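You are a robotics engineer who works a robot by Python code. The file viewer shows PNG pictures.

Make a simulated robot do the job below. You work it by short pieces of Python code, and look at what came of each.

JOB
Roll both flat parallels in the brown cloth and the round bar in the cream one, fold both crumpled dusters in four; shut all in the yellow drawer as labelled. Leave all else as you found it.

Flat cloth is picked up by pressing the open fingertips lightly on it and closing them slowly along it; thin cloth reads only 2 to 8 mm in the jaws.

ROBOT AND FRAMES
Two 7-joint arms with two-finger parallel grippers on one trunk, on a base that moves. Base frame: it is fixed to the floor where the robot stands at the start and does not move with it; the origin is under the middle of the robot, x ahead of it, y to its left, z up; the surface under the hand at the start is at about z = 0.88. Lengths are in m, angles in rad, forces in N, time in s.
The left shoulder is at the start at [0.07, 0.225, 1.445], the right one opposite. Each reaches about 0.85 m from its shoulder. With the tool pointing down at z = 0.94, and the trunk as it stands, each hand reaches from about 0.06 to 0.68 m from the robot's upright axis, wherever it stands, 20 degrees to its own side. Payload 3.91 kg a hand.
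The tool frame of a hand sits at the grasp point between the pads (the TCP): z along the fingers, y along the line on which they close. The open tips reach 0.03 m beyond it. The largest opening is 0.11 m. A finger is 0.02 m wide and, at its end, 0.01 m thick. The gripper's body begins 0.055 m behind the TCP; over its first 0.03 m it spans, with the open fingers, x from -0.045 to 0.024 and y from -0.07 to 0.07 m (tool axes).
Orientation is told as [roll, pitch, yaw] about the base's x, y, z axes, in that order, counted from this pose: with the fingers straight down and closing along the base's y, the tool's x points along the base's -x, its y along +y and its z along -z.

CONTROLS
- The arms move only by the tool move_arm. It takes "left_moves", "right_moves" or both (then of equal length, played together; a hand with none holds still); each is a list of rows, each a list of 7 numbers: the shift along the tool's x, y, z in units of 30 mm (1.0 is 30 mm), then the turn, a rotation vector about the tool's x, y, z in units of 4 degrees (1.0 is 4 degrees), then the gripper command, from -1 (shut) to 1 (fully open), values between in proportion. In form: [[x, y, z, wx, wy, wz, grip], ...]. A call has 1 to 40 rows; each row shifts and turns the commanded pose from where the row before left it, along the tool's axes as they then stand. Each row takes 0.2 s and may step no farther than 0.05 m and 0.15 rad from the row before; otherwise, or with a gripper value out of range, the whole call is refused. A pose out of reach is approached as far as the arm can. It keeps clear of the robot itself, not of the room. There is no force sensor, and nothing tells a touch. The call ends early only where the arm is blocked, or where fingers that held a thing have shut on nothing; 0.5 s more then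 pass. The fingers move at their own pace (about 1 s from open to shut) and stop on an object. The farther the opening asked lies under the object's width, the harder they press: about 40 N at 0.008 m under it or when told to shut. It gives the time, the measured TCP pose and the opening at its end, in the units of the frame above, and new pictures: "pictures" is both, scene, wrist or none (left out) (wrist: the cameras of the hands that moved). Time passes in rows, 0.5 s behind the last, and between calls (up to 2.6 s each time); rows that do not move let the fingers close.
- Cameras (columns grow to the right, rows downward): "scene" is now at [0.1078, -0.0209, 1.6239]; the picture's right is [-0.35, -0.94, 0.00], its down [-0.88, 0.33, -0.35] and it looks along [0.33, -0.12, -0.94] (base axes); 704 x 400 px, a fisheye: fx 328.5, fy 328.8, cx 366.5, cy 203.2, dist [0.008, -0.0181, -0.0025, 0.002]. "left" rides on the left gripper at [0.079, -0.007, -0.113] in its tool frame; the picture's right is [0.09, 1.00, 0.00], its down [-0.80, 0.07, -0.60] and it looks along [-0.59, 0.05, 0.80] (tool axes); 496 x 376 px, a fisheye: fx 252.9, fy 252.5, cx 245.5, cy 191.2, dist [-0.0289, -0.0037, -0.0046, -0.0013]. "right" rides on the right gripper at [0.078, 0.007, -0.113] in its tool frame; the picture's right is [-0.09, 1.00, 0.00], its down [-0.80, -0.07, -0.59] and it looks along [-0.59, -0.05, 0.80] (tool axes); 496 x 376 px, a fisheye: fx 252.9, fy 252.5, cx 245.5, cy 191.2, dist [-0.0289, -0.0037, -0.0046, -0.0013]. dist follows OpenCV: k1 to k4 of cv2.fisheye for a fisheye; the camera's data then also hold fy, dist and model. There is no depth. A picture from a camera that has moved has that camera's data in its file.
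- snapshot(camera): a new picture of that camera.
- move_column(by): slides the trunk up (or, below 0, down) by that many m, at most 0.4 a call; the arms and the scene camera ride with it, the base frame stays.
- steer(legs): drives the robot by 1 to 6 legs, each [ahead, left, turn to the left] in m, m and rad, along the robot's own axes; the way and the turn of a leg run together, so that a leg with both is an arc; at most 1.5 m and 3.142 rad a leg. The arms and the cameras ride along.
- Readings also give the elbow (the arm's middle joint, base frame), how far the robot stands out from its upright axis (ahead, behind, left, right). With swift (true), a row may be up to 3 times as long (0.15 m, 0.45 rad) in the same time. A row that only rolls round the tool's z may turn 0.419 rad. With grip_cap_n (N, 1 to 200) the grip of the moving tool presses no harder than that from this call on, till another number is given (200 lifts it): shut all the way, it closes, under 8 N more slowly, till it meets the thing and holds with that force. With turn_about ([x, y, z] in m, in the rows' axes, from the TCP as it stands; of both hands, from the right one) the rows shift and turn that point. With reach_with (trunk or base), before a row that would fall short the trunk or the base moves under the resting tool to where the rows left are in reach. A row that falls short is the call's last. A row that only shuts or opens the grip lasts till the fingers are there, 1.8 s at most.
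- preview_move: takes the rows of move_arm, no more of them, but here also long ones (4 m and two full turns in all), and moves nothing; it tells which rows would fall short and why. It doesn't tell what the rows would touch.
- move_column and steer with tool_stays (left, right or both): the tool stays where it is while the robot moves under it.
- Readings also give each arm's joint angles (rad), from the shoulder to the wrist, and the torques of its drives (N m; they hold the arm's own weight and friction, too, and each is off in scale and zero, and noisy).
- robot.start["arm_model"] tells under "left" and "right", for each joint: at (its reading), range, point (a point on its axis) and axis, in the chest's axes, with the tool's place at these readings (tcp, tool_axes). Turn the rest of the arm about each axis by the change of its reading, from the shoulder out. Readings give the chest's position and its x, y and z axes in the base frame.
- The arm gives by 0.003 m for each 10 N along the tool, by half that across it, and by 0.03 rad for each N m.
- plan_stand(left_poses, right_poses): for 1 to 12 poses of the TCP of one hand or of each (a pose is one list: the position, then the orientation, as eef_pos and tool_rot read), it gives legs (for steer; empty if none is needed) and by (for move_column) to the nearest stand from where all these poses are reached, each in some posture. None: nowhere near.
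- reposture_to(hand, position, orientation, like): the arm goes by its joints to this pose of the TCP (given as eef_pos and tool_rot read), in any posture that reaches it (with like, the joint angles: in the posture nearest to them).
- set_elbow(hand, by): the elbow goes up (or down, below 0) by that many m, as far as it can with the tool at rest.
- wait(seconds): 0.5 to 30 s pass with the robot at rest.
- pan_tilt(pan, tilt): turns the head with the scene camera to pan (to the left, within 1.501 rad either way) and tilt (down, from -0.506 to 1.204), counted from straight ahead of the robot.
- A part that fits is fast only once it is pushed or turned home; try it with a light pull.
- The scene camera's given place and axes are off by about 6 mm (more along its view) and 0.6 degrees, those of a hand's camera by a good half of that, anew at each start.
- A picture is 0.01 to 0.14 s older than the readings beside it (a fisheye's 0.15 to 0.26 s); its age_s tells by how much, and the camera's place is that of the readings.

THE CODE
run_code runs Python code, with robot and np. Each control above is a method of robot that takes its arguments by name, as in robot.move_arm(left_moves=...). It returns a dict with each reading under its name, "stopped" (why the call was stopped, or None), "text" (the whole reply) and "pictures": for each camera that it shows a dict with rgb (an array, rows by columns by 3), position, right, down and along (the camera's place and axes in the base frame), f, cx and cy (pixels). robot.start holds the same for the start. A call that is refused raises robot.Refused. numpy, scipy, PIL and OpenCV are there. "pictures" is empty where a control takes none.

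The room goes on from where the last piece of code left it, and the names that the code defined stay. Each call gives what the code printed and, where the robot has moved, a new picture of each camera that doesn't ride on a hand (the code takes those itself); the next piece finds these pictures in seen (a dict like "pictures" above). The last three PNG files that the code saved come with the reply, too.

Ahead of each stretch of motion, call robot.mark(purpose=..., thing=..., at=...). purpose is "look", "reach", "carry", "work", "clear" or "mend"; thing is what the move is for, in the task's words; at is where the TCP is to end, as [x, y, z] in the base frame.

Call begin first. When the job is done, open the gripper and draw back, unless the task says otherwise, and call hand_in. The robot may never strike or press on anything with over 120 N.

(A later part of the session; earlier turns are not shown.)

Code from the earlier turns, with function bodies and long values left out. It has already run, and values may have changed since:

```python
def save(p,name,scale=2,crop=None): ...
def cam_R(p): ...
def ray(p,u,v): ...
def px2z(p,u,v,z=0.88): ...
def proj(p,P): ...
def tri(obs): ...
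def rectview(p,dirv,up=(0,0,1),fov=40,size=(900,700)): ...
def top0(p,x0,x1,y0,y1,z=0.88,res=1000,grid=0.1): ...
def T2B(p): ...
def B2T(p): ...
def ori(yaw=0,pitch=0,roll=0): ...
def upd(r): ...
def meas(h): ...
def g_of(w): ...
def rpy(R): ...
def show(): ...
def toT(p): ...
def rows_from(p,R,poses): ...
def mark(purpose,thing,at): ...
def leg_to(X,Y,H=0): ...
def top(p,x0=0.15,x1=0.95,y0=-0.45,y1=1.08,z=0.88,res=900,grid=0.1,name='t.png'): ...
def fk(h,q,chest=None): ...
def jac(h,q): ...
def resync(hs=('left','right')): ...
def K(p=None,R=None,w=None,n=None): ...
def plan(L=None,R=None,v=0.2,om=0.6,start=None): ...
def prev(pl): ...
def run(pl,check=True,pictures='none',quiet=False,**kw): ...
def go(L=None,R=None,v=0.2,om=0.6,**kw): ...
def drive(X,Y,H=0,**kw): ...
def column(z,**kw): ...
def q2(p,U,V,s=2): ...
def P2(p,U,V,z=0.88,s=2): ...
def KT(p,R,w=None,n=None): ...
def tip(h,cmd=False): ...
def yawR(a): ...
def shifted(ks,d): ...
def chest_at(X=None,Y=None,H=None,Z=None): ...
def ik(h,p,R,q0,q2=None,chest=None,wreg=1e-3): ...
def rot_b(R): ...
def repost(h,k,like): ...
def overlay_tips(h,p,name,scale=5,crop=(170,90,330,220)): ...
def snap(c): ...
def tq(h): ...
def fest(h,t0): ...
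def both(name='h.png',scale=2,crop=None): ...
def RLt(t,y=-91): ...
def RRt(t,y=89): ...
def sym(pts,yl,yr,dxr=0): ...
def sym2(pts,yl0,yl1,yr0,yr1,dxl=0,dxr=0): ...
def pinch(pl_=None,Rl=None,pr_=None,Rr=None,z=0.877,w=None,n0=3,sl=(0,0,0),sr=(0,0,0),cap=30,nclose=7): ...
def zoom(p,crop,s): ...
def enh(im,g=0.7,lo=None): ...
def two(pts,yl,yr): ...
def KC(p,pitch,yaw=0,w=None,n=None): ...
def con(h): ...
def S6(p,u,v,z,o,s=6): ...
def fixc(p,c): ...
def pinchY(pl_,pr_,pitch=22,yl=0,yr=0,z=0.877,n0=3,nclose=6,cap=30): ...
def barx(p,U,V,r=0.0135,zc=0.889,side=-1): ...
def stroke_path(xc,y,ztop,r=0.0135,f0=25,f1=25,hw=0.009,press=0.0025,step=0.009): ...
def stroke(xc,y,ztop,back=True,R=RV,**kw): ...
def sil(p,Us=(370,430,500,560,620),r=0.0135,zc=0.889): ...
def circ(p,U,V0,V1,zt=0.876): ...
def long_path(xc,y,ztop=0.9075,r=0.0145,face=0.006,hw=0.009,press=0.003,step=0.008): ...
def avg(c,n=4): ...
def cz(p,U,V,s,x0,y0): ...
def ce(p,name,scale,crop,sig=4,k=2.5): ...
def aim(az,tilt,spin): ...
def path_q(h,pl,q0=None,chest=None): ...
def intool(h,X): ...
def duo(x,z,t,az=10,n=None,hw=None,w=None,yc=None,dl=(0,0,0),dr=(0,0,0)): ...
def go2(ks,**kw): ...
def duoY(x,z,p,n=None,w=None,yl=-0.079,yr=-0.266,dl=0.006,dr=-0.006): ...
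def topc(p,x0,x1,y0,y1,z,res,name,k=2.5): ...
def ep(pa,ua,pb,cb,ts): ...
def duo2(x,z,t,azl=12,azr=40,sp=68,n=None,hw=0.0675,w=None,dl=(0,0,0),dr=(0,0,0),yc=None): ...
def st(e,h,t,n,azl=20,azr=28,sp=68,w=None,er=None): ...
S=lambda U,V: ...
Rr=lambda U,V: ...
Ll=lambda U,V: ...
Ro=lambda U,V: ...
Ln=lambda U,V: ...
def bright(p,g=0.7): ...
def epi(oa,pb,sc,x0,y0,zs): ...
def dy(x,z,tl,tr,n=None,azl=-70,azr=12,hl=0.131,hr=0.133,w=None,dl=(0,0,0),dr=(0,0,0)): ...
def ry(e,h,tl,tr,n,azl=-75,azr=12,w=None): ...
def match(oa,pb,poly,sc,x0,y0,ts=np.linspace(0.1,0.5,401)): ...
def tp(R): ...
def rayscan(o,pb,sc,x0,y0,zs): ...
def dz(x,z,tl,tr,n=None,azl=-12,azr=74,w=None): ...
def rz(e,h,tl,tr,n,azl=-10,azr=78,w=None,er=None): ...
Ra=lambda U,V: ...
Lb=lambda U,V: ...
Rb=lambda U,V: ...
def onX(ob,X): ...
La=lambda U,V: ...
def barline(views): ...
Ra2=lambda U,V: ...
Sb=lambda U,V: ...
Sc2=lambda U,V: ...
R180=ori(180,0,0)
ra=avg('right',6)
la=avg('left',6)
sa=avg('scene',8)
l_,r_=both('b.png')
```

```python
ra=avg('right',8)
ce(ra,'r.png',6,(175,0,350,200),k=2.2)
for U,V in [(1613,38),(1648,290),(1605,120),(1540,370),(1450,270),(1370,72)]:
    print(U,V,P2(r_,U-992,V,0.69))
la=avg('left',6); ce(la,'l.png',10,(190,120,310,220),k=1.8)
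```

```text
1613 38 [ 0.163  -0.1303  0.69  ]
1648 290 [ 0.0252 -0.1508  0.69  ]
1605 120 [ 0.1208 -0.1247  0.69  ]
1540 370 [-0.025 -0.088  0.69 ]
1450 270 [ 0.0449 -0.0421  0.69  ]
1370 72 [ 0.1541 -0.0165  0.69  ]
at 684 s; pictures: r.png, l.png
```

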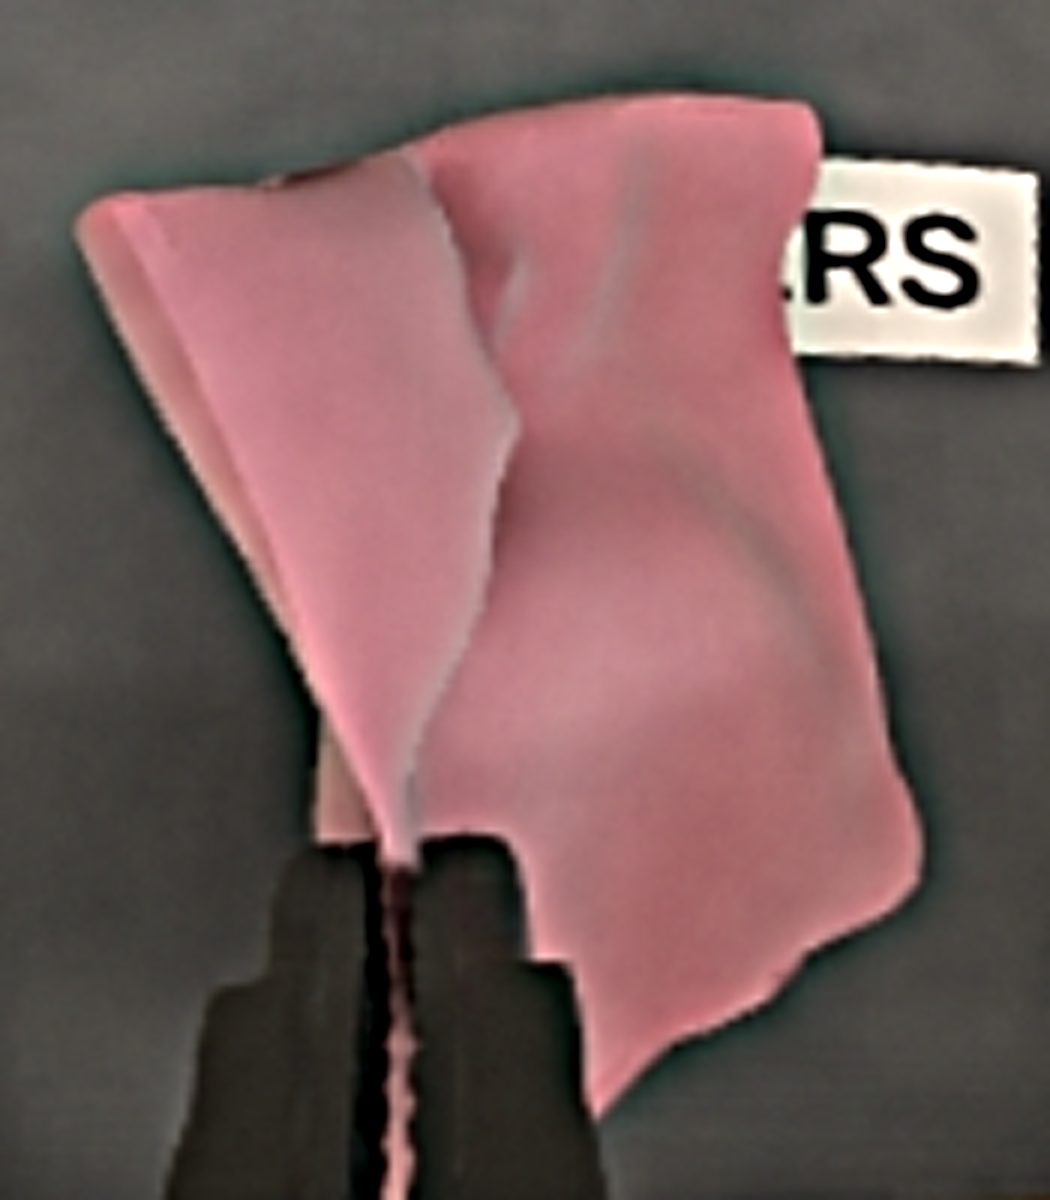

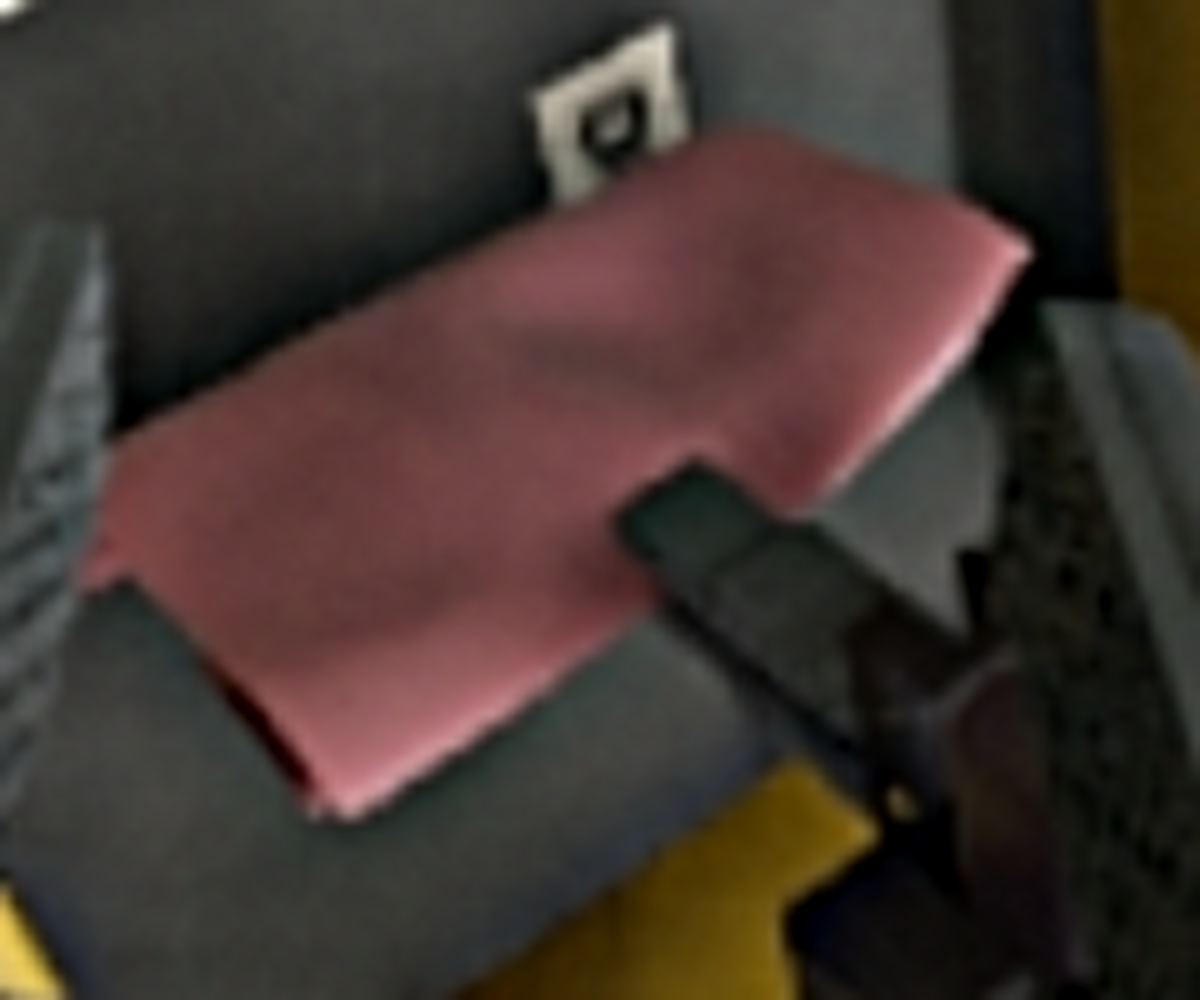

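```python
RLo=aim(-35,35,-90)
Lk=[KT((-0.02,0.22,0.98),aim(-25,35,-90)),KT((-0.02,0.30,0.98),RLo),K(),K()]
Rk=[KT((0.06,-0.035,0.875),R180),KT((0.035,0.05,0.905),R180),KT((0.025,0.105,0.89),R180),KT((0.025,0.102,0.842),R180)]
pl=plan(L=Lk,R=Rk,v=0.15); print(len(pl['left']),prev(pl))
Rk2=Rk+[KT((0.028,0.03,0.805),R180),KT((0.03,-0.04,0.745),R180),KT((0.03,-0.09,0.715),R180),KT((0.03,-0.19,0.70),R180)]
pl2=plan(L=Lk+[K()]*4,R=Rk2,v=0.15); print(len(pl2['left']),prev(pl2))
```

```text
11 right hand would fall short: row 9, 11 (row 9: the arm would meet the robot's body; short by 0.018 m and 0.0 rad; the last pose is in reach with the trunk moved by -0.15 m; with reach_with the robot looks for a place from which the rows are in reach)
24 right hand would fall short: row 9, 11 (row 9: the arm would meet the robot's body; short by 0.018 m and 0.0 rad; another posture of the arm reaches the last pose; with reach_with the robot looks for a place from which the rows are in reach)
at 684 s; pictures: scene
```

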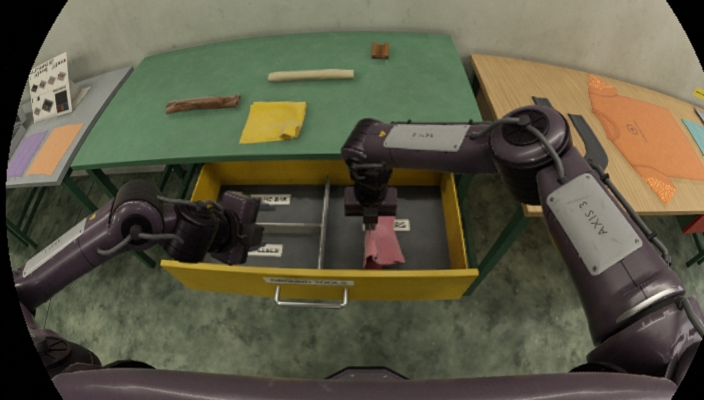

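```python
mark('clear','left hand out of the way of the pink duster',(-0.03,0.30,1.0))
r=go(L=[KT((-0.02,0.31,0.98),RLo)],v=0.2)
pl2=plan(R=Rk2,v=0.15); print(len(pl2['right']),prev(pl2))
l_,r_=both('b.png')
```

```text
left err mm [ 0.3 -0.6 -1. ] rot 0.25 w 0.0598 tq [6.44, 9.97, 6.53, 0.15, 1.31, 0.19, 0.03]
24 right hand would fall short: row 9, 11 (row 9: the arm would meet the robot's body; short by 0.018 m and 0.0 rad; another posture of the arm reaches the last pose; with reach_with the robot looks for a place from which the rows are in reach)
at 686 s; pictures: scene, b.png
```

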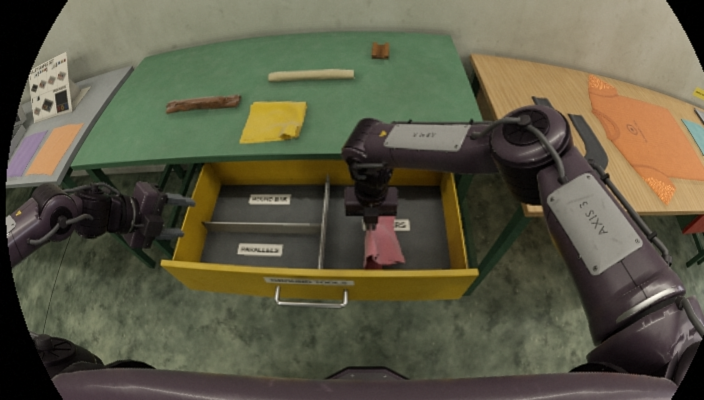

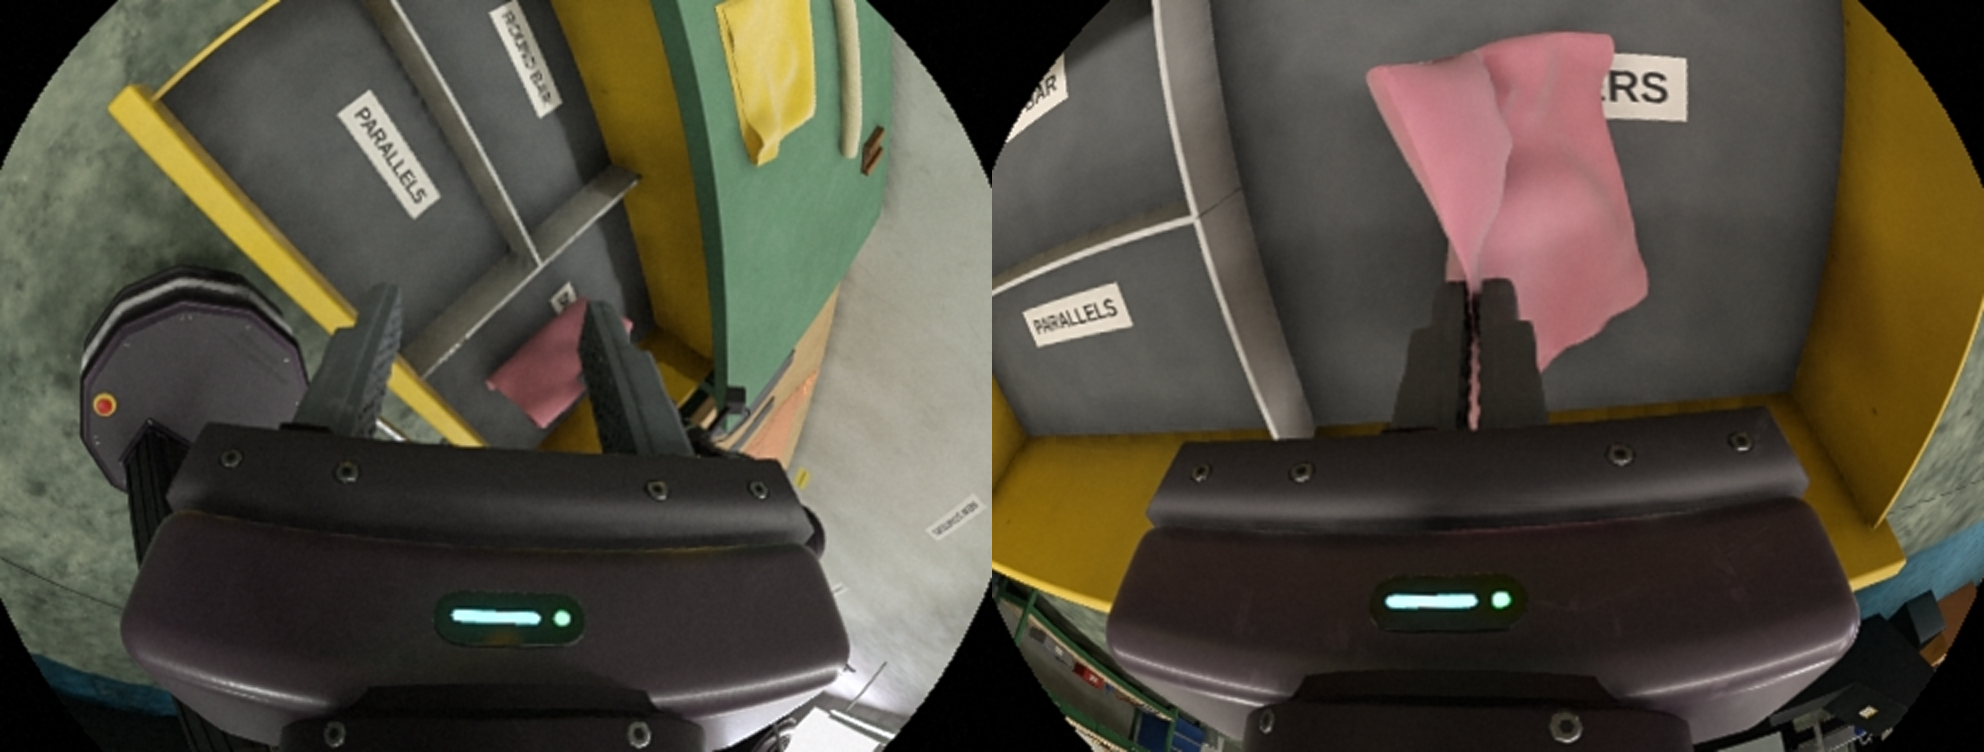

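```python
mark('mend','pink duster (its upper half curled under)',(0.025,0.105,0.935))
r=go(R=[KT((0.06,-0.055,0.85),R180),KT((0.025,-0.055,0.905),R180)],v=0.12)
r=drive(-0.454,0.105); show(); print(tip('right'),tip('left'))
l_,r_=both('b.png')
```

```text
right err mm [ 1.1 -0.1 -0.4] rot 0.21 w 0.0034 tq [14.22, 0.6, 8.65, -2.17, 0.0, 0.09, -0.18]
stopped None
left [-0.0319  0.4774  1.0033] rpy [  35.1    0.  -125.5] w 0.0598 q [0.517, 1.827, -0.948, 2.114, -0.504, 0.133, -0.223] elb [-0.41  0.63  1.35]
right [0.0256 0.1025 0.9347] rpy [  0.2  -0.1 179.6] w 0.0034 q [1.642, 0.147, -1.986, 1.443, -1.176, 0.119, -0.255] elb [-0.09 -0.14  1.31]
t 690.1 robot [-0.459  0.107] 0.0 chest z 1.294 stopped None
[0.02551284 0.1023372  0.9047003 ] [-0.01781471  0.46739038  0.97876223]
at 691 s; pictures: scene, b.png
```

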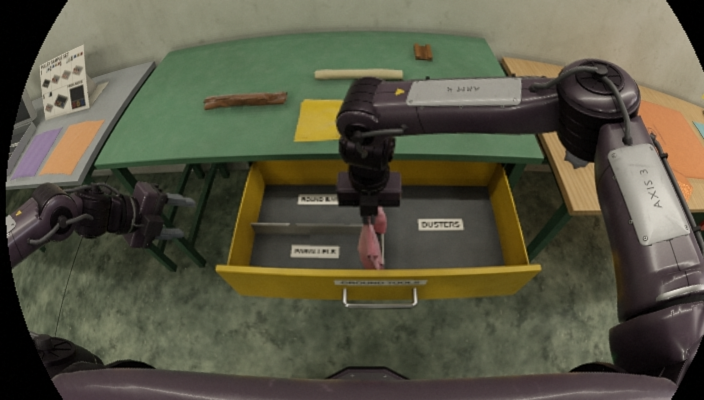

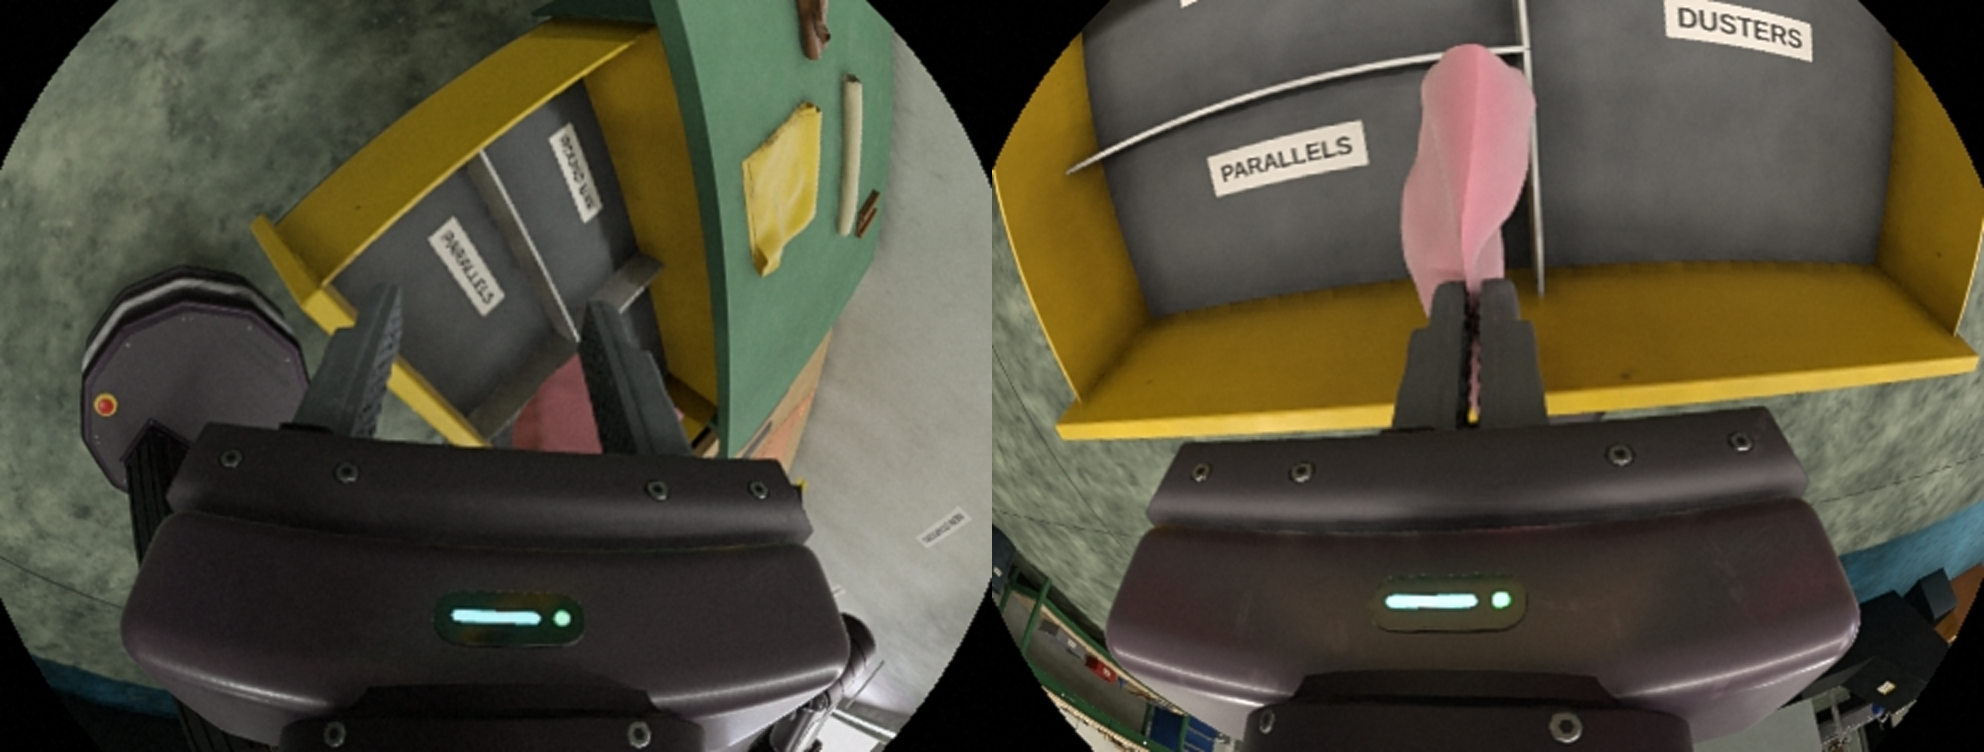

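```python
sa=avg('scene',8); ce(sa,'s.png',10,(330,190,420,285),k=1.6)
for U,V in [(1523,48),(1540,290),(1665,30),(1810,60)]:
    print(P2(r_,U-992,V,0.747),P2(r_,U-992,V,0.687))
Rk=[KT((0.022,0.108,0.87),R180),KT((0.022,0.10,0.840),R180),KT((0.025,0.03,0.805),R180),KT((0.03,-0.035,0.755),R180),KT((0.032,-0.09,0.72),R180),KT((0.032,-0.2,0.70),ori(180,0,-12))]
print(ori(180,0,-12)[:,2],ori(180,0,12)[:,2])
pl=plan(R=Rk,v=0.1); print(len(pl['right']),prev(pl))
```

```text
[0.1079 0.069  0.747 ] [0.1084 0.0637 0.687 ]
[-0.0512  0.068   0.747 ] [-0.0824  0.0625  0.687 ]
[ 0.1213 -0.0162  0.747 ] [ 0.1246 -0.0386  0.687 ]
[ 0.1178 -0.1251  0.747 ] [ 0.1204 -0.1692  0.687 ]
[ 0.          0.20791169 -0.9781476 ] [-0.         -0.20791169 -0.9781476 ]
23 every row is in reach
at 693 s; pictures: scene, s.png
```

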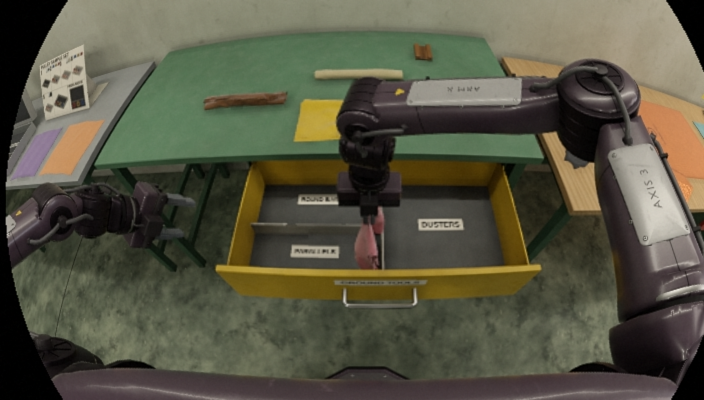

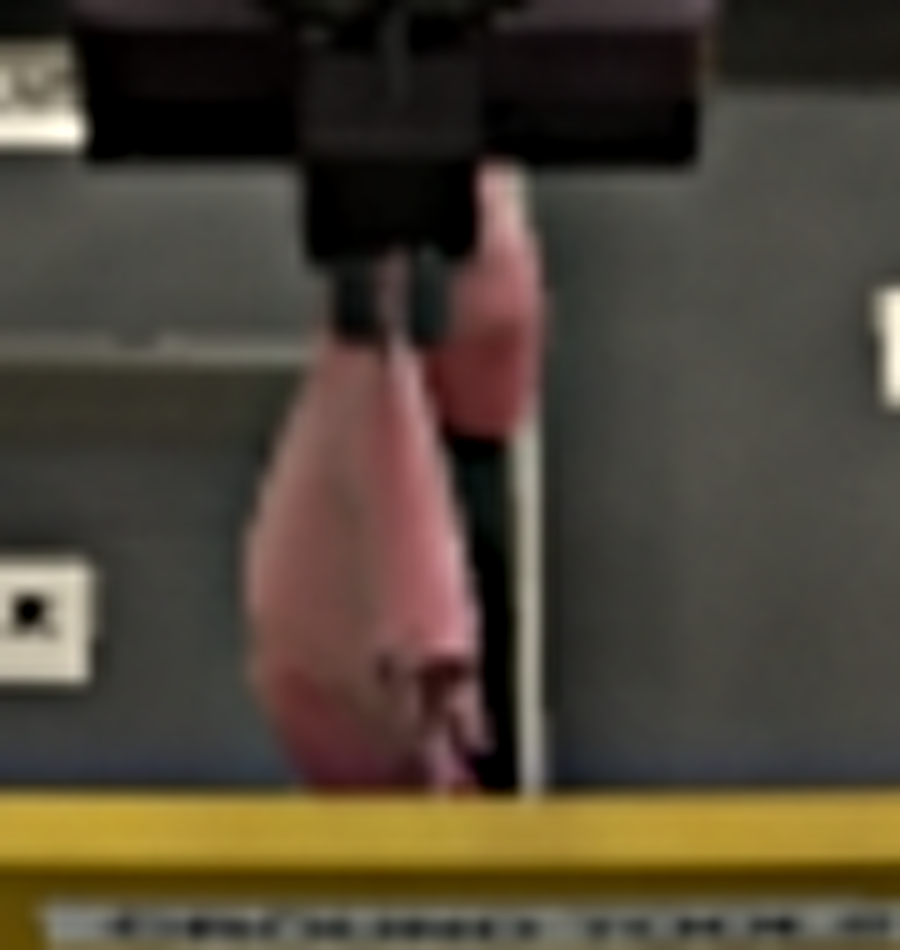

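```python
mark('carry','pink duster',(0.03,-0.02,0.795))
r=go(R=[KT((0.020,0.120,0.885),R180,n=3),KT((0.020,0.110,0.843),R180,n=4),KT((0.024,0.04,0.808),R180,n=6),KT((0.03,-0.02,0.765),R180,n=6)],v=0.1)
l_,r_=both('b.png'); ce(avg('scene',6),'s.png',8,(340,190,470,285),k=1.6)
```

```text
right err mm [-0.2 -0.4 -0.3] rot 0.19 w 0.0034 tq [14.38, 0.4, 6.79, -0.86, -0.01, -0.13, -0.13]
at 698 s; pictures: scene, b.png, s.png
```

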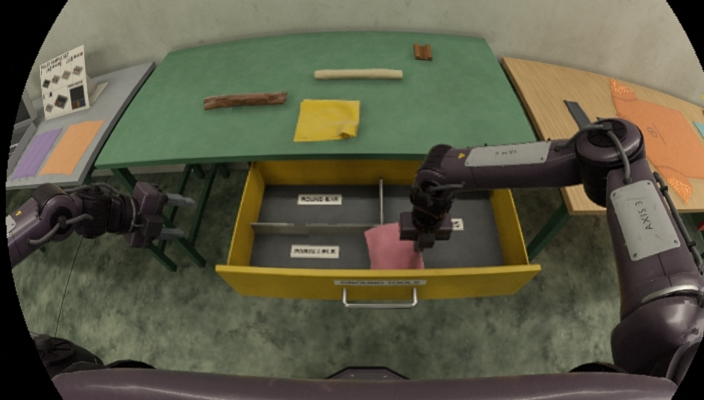

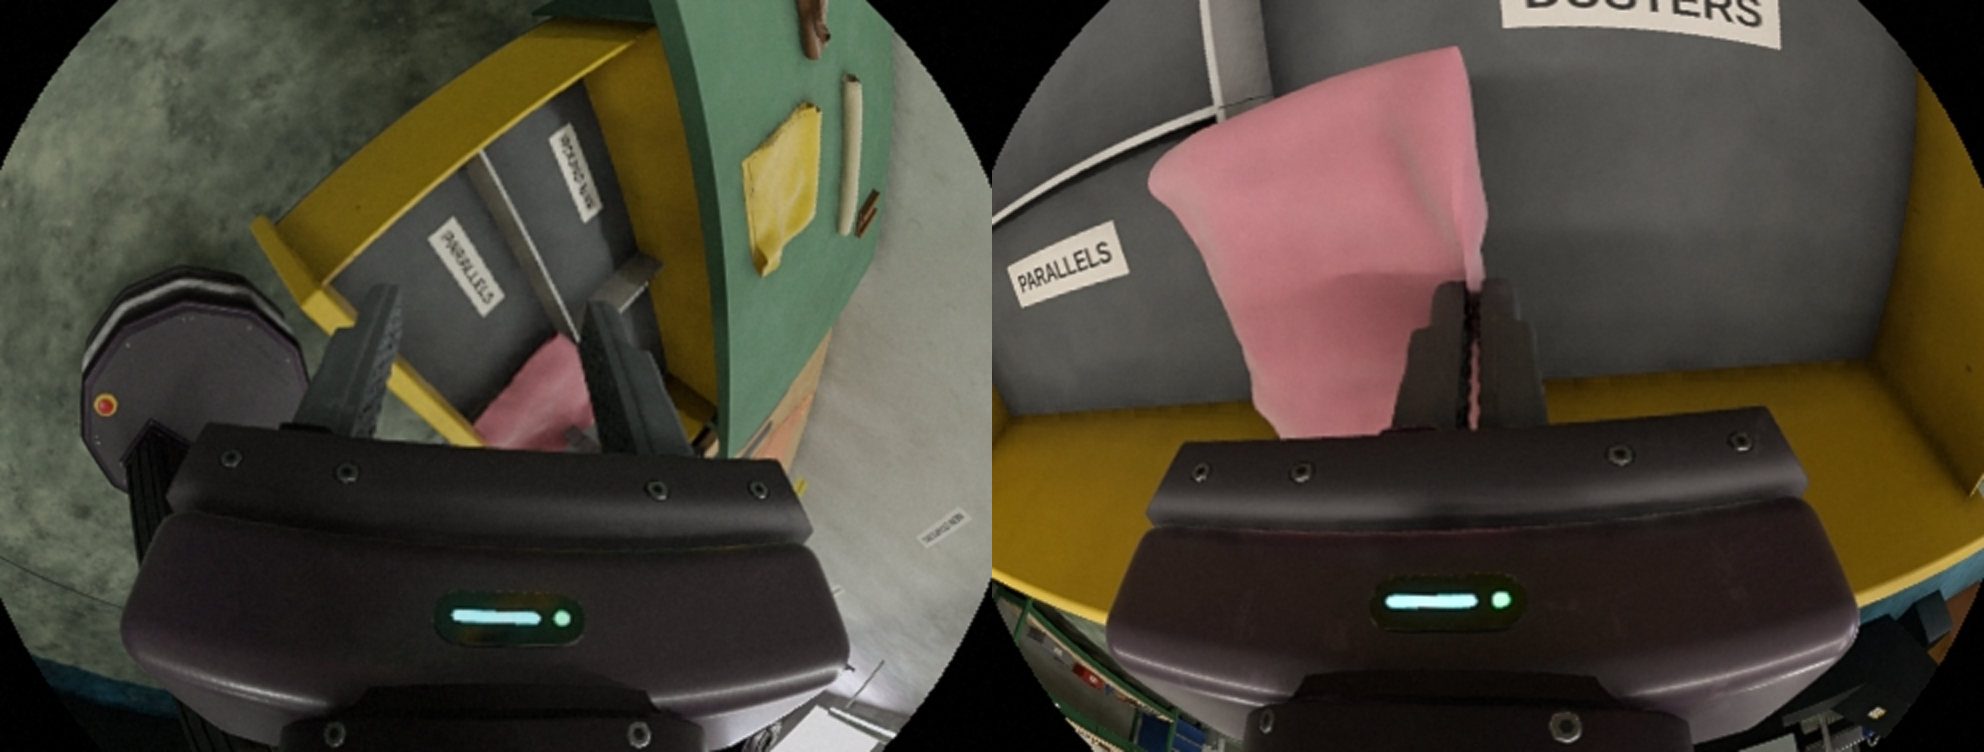

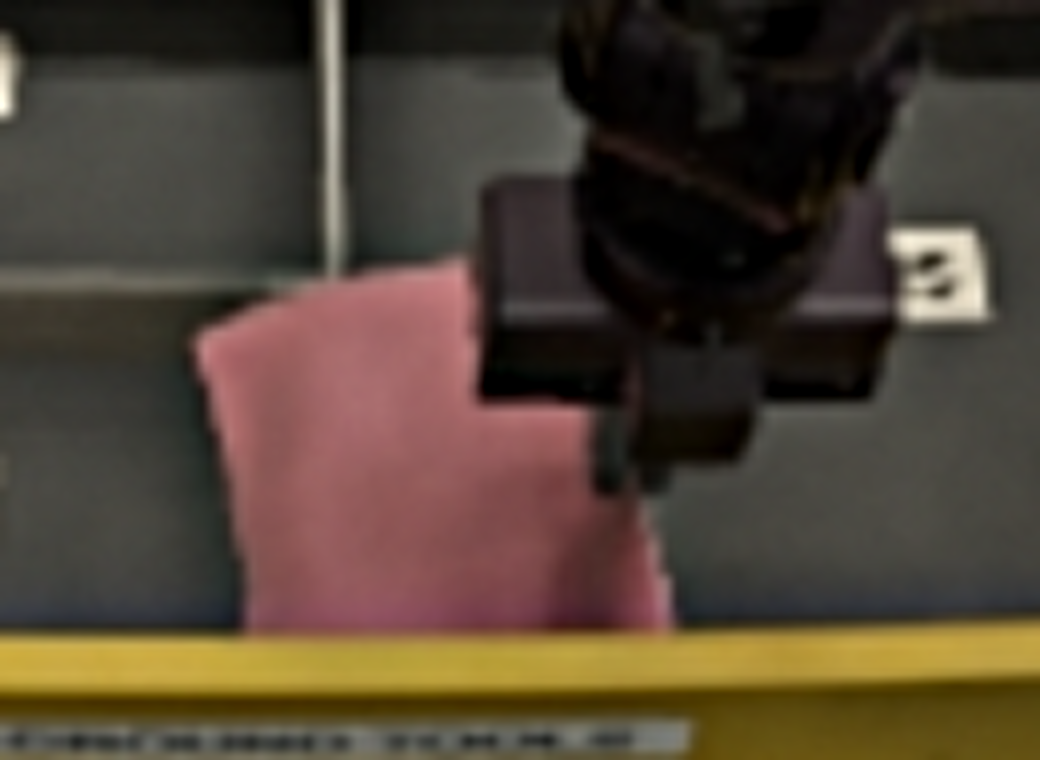

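```python
mark('carry','pink duster',(0.04,-0.15,0.735))
r=go(R=[KT((0.036,-0.06,0.718),R180,n=5),KT((0.04,-0.10,0.706),R180,n=4),KT((0.04,-0.15,0.705),R180,n=4)],v=0.1)
l_,r_=both('b.png'); ce(avg('right',6),'r.png',4,(60,0,330,230),k=2)
```

```text
right err mm [-0.4  0.  -0.8] rot 0.19 w 0.0034 tq [12.89, 1.34, 5.27, -1.75, 0.01, -0.06, -0.1]
at 701 s; pictures: scene, b.png, r.png
```

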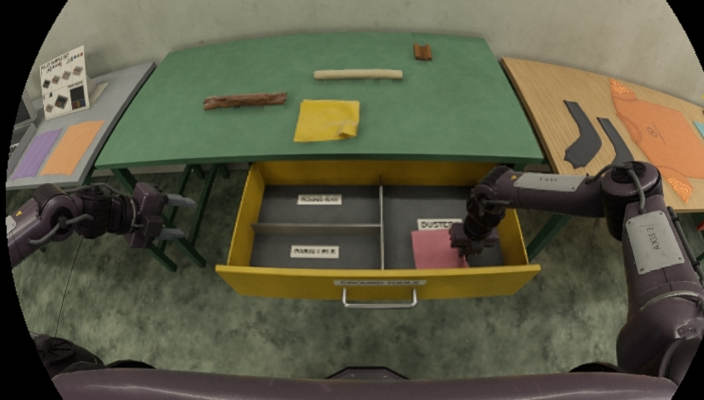

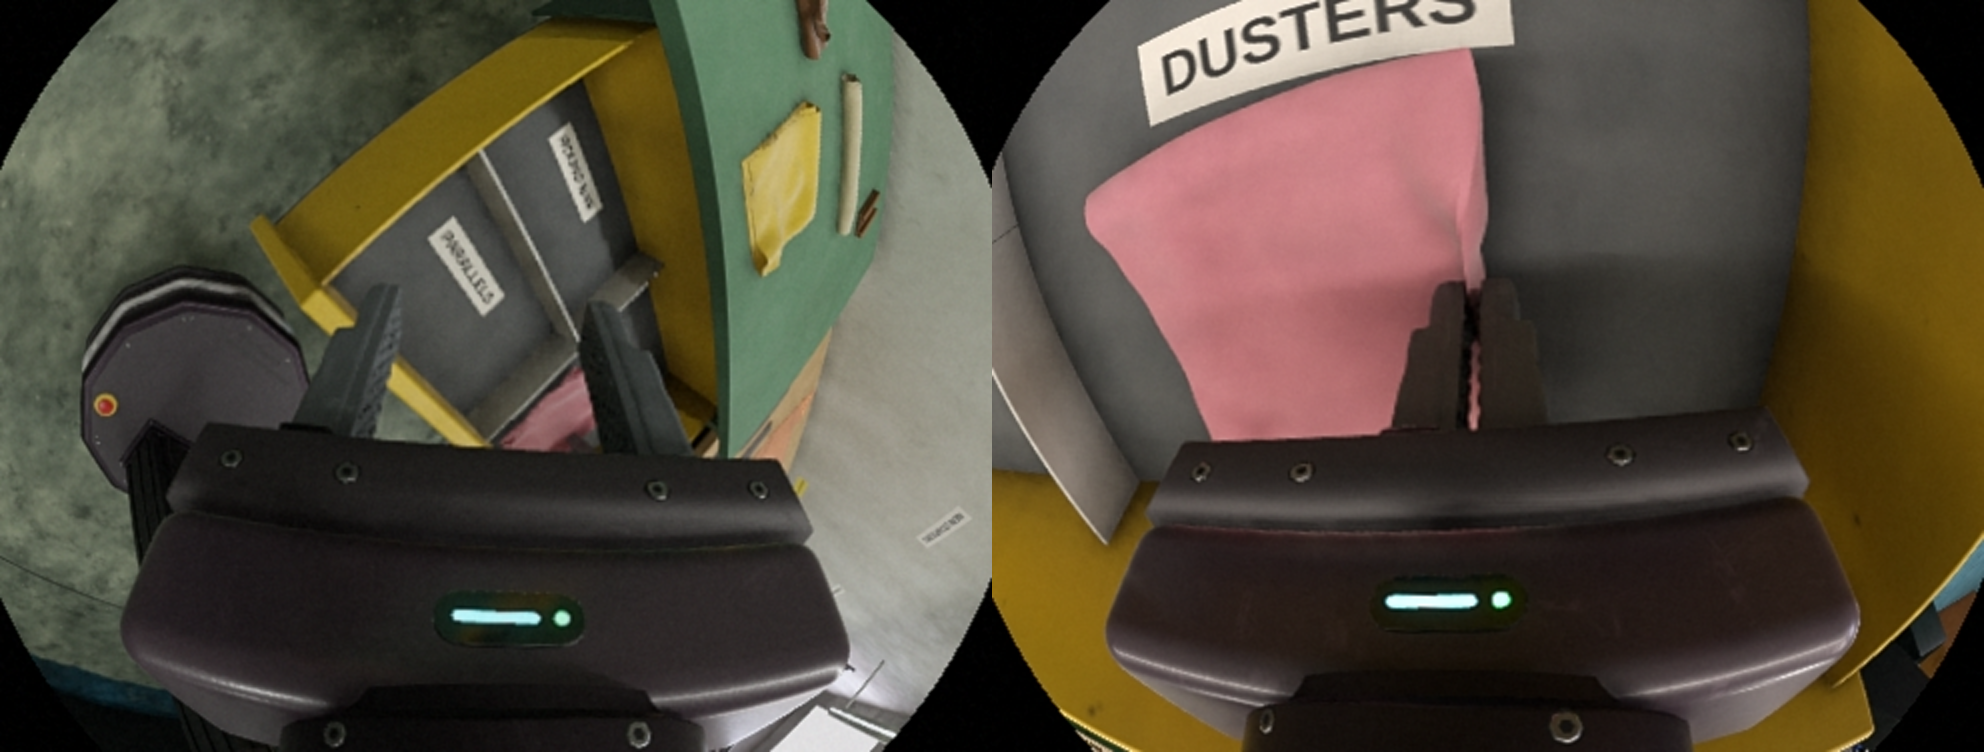

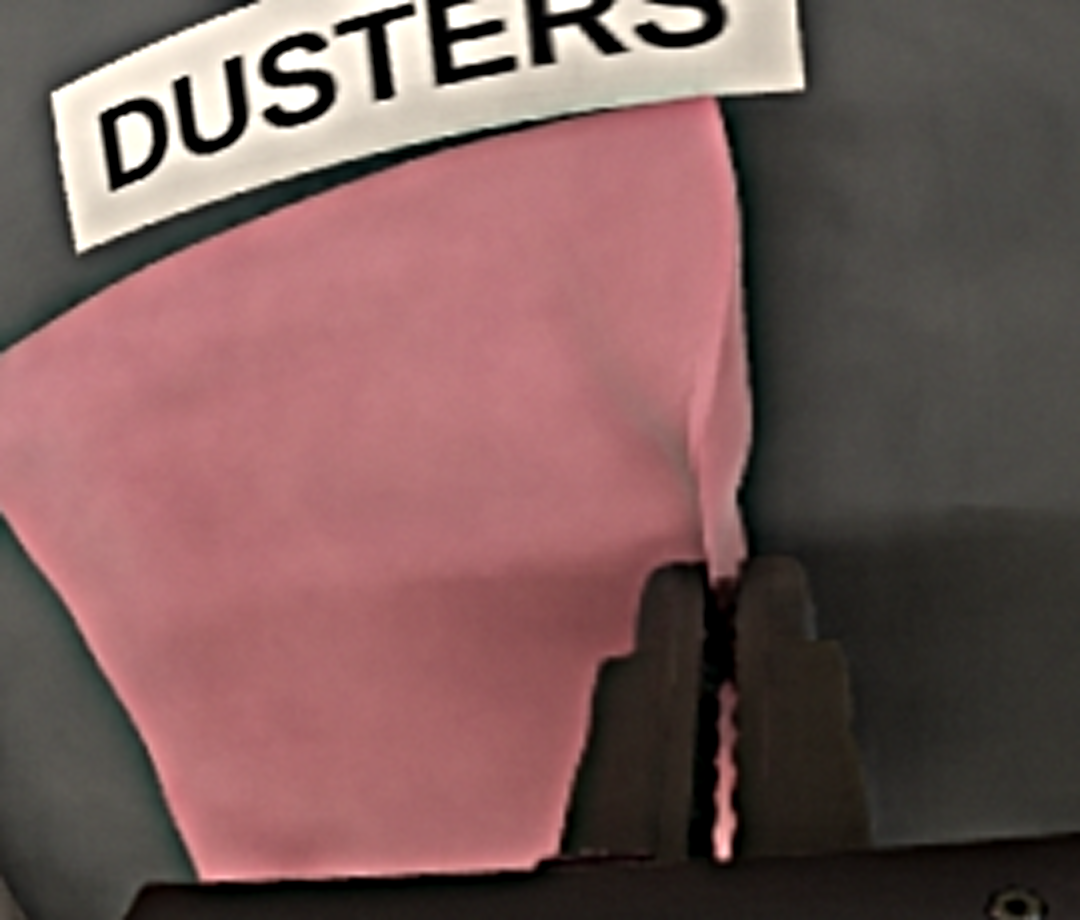

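```python
ra=avg('right',8)
for U,V in [(1087,200),(1140,290),(1185,370),(1212,440),(1468,50),(1487,220)]:
    print(U,V,P2(ra,U-992,V,0.691))
print('label',P2(ra,1150-992,125,0.687),P2(ra,1514-992,44,0.687),P2(ra,1139-992,46,0.687))
print('wall foot',P2(ra,1808-992,100,0.687),P2(ra,1790-992,270,0.687),P2(ra,1762-992,400,0.687))
print('wall top',P2(ra,1840-992,683,0.84),P2(ra,1975-992,520,0.84))
topc(ra,-0.08,0.18,-0.28,0.09,0.691,2600,'t.png',k=2.0)
sa=avg('scene',8); ce(sa,'s.png',10,(390,205,510,280),k=1.8)
```

```text
1087 200 [0.1032 0.0001 0.691 ]
1140 290 [ 0.0588 -0.0128  0.691 ]
1185 370 [ 0.0177 -0.0191  0.691 ]
1212 440 [-0.0239 -0.0145  0.691 ]
1468 50 [ 0.121  -0.1536  0.691 ]
1487 220 [ 0.0651 -0.1544  0.691 ]
label [ 0.1217 -0.0393  0.687 ] [ 0.122  -0.1674  0.687 ] [ 0.1541 -0.0406  0.687 ]
wall foot [ 0.1104 -0.2722  0.687 ] [ 0.0412 -0.2732  0.687 ] [-0.0255 -0.2759  0.687 ]
wall top [ 0.0764 -0.1852  0.84  ] [ 0.1025 -0.1794  0.84  ]
at 701 s; pictures: t.png, s.png
```

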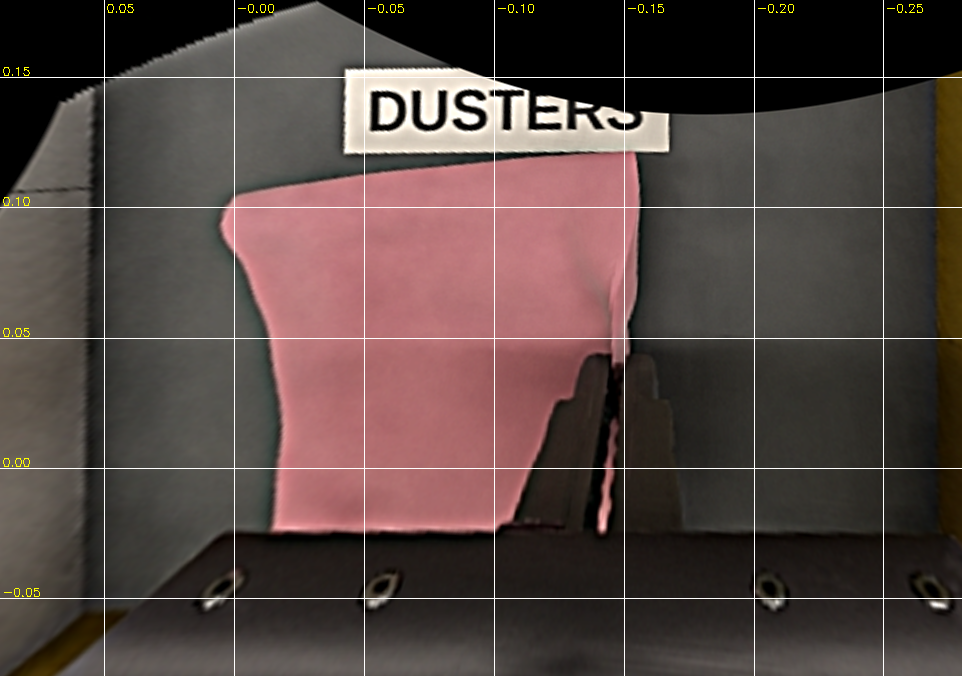

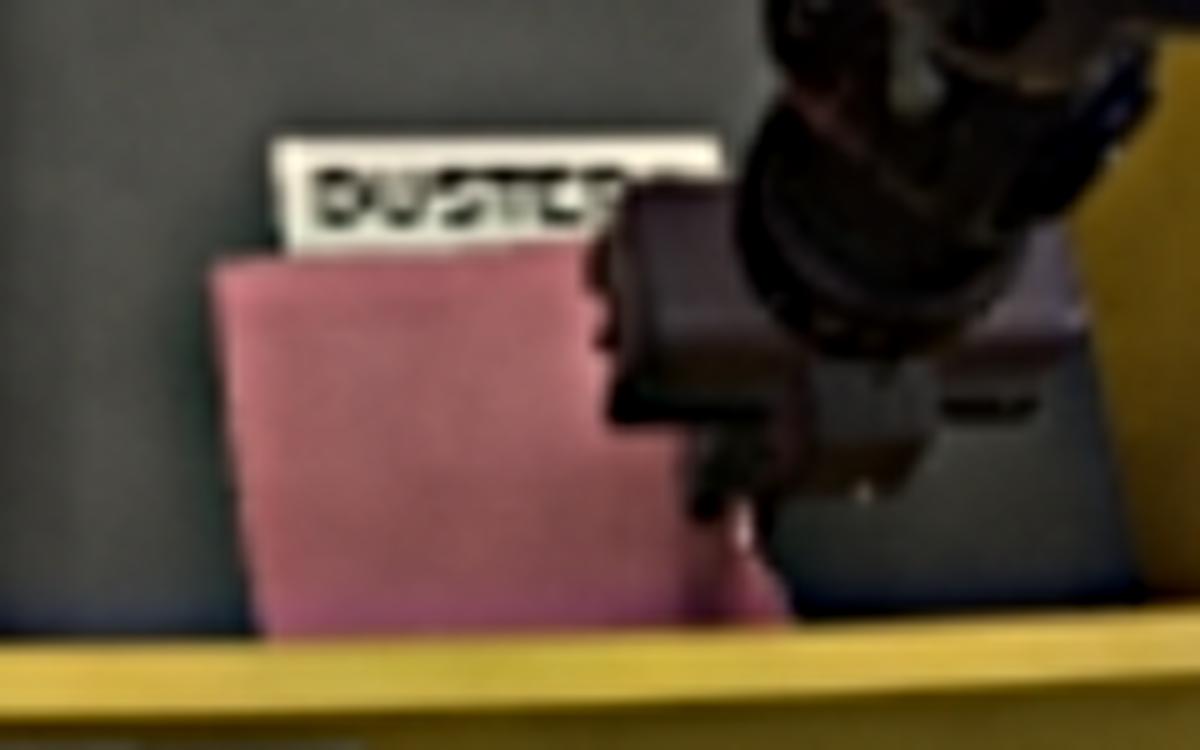

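```python
la=avg('left',10); ce(la,'l.png',14,(235,165,320,235),k=1.8)
print(tri([q2(ra,1087-992,200),cz(sa,215,265,10,390,205)]))
```

```text
(array([ 0.10460055, -0.01392565,  0.70484247]), [array([ 0.1, -0.1]), array([-0., -0.])])
at 701 s; pictures: l.png
```

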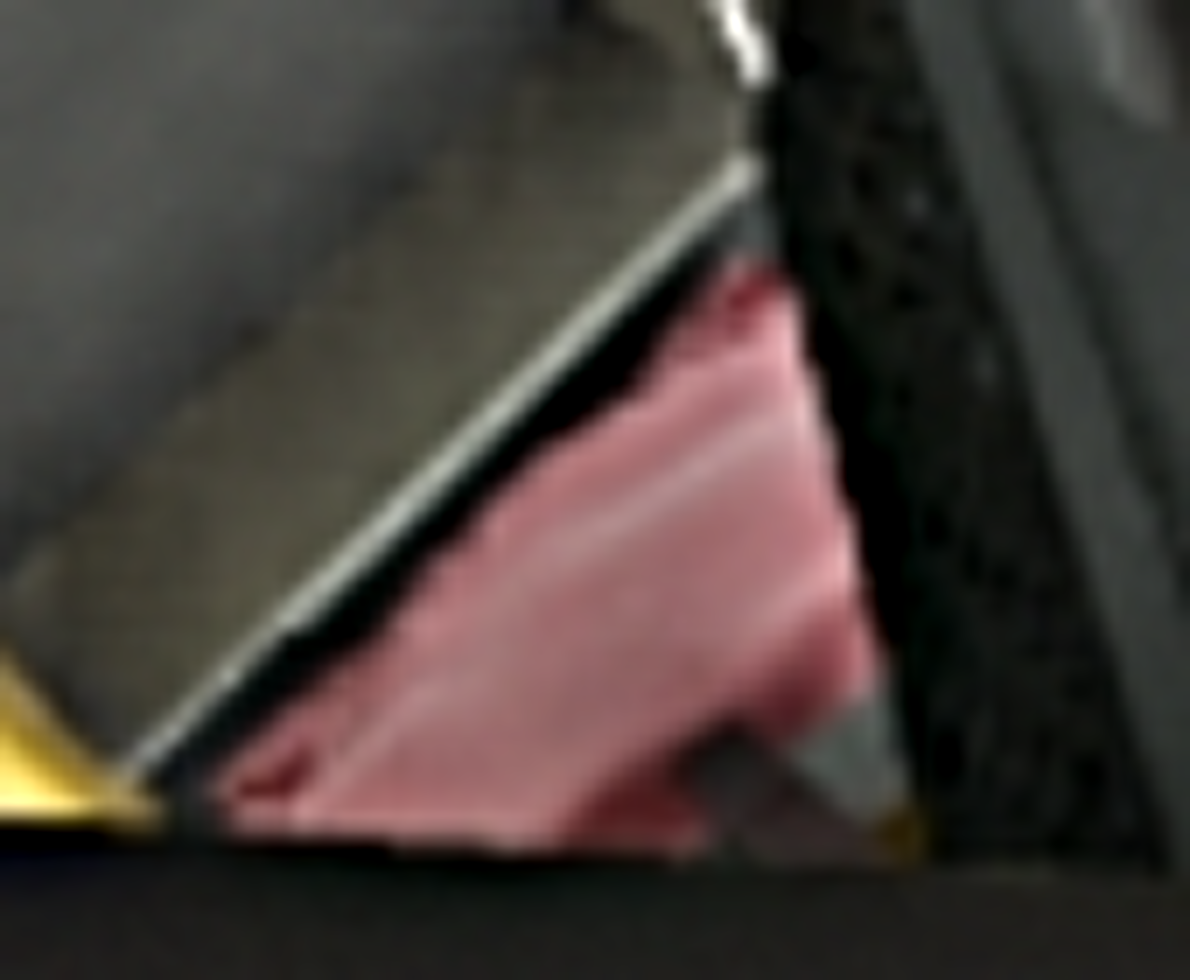

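```python
Rp=ori(180,0,17)
mark('carry','pink duster',(0.038,-0.21,0.725))
r=go(R=[KT((0.038,-0.218,0.696),Rp,n=8)],v=0.1)
if r:
    mark('clear','pink duster',(0.05,-0.15,0.90))
    r=go(R=[KT((0.038,-0.218,0.696),Rp,w=0.03,n=5)])
l_,r_=both('b.png')
```

```text
right err mm [0.8 0.6 2.2] rot 0.18 w 0.0034 tq [11.41, 2.23, 3.07, -2.08, -0.34, -0.2, -0.08]
right err mm [ 0.9 -0.7  4.2] rot 0.36 w 0.0294 tq [9.89, 0.96, 3.91, 0.04, 0.43, 0.42, -0.14]
at 705 s; pictures: scene, b.png
```

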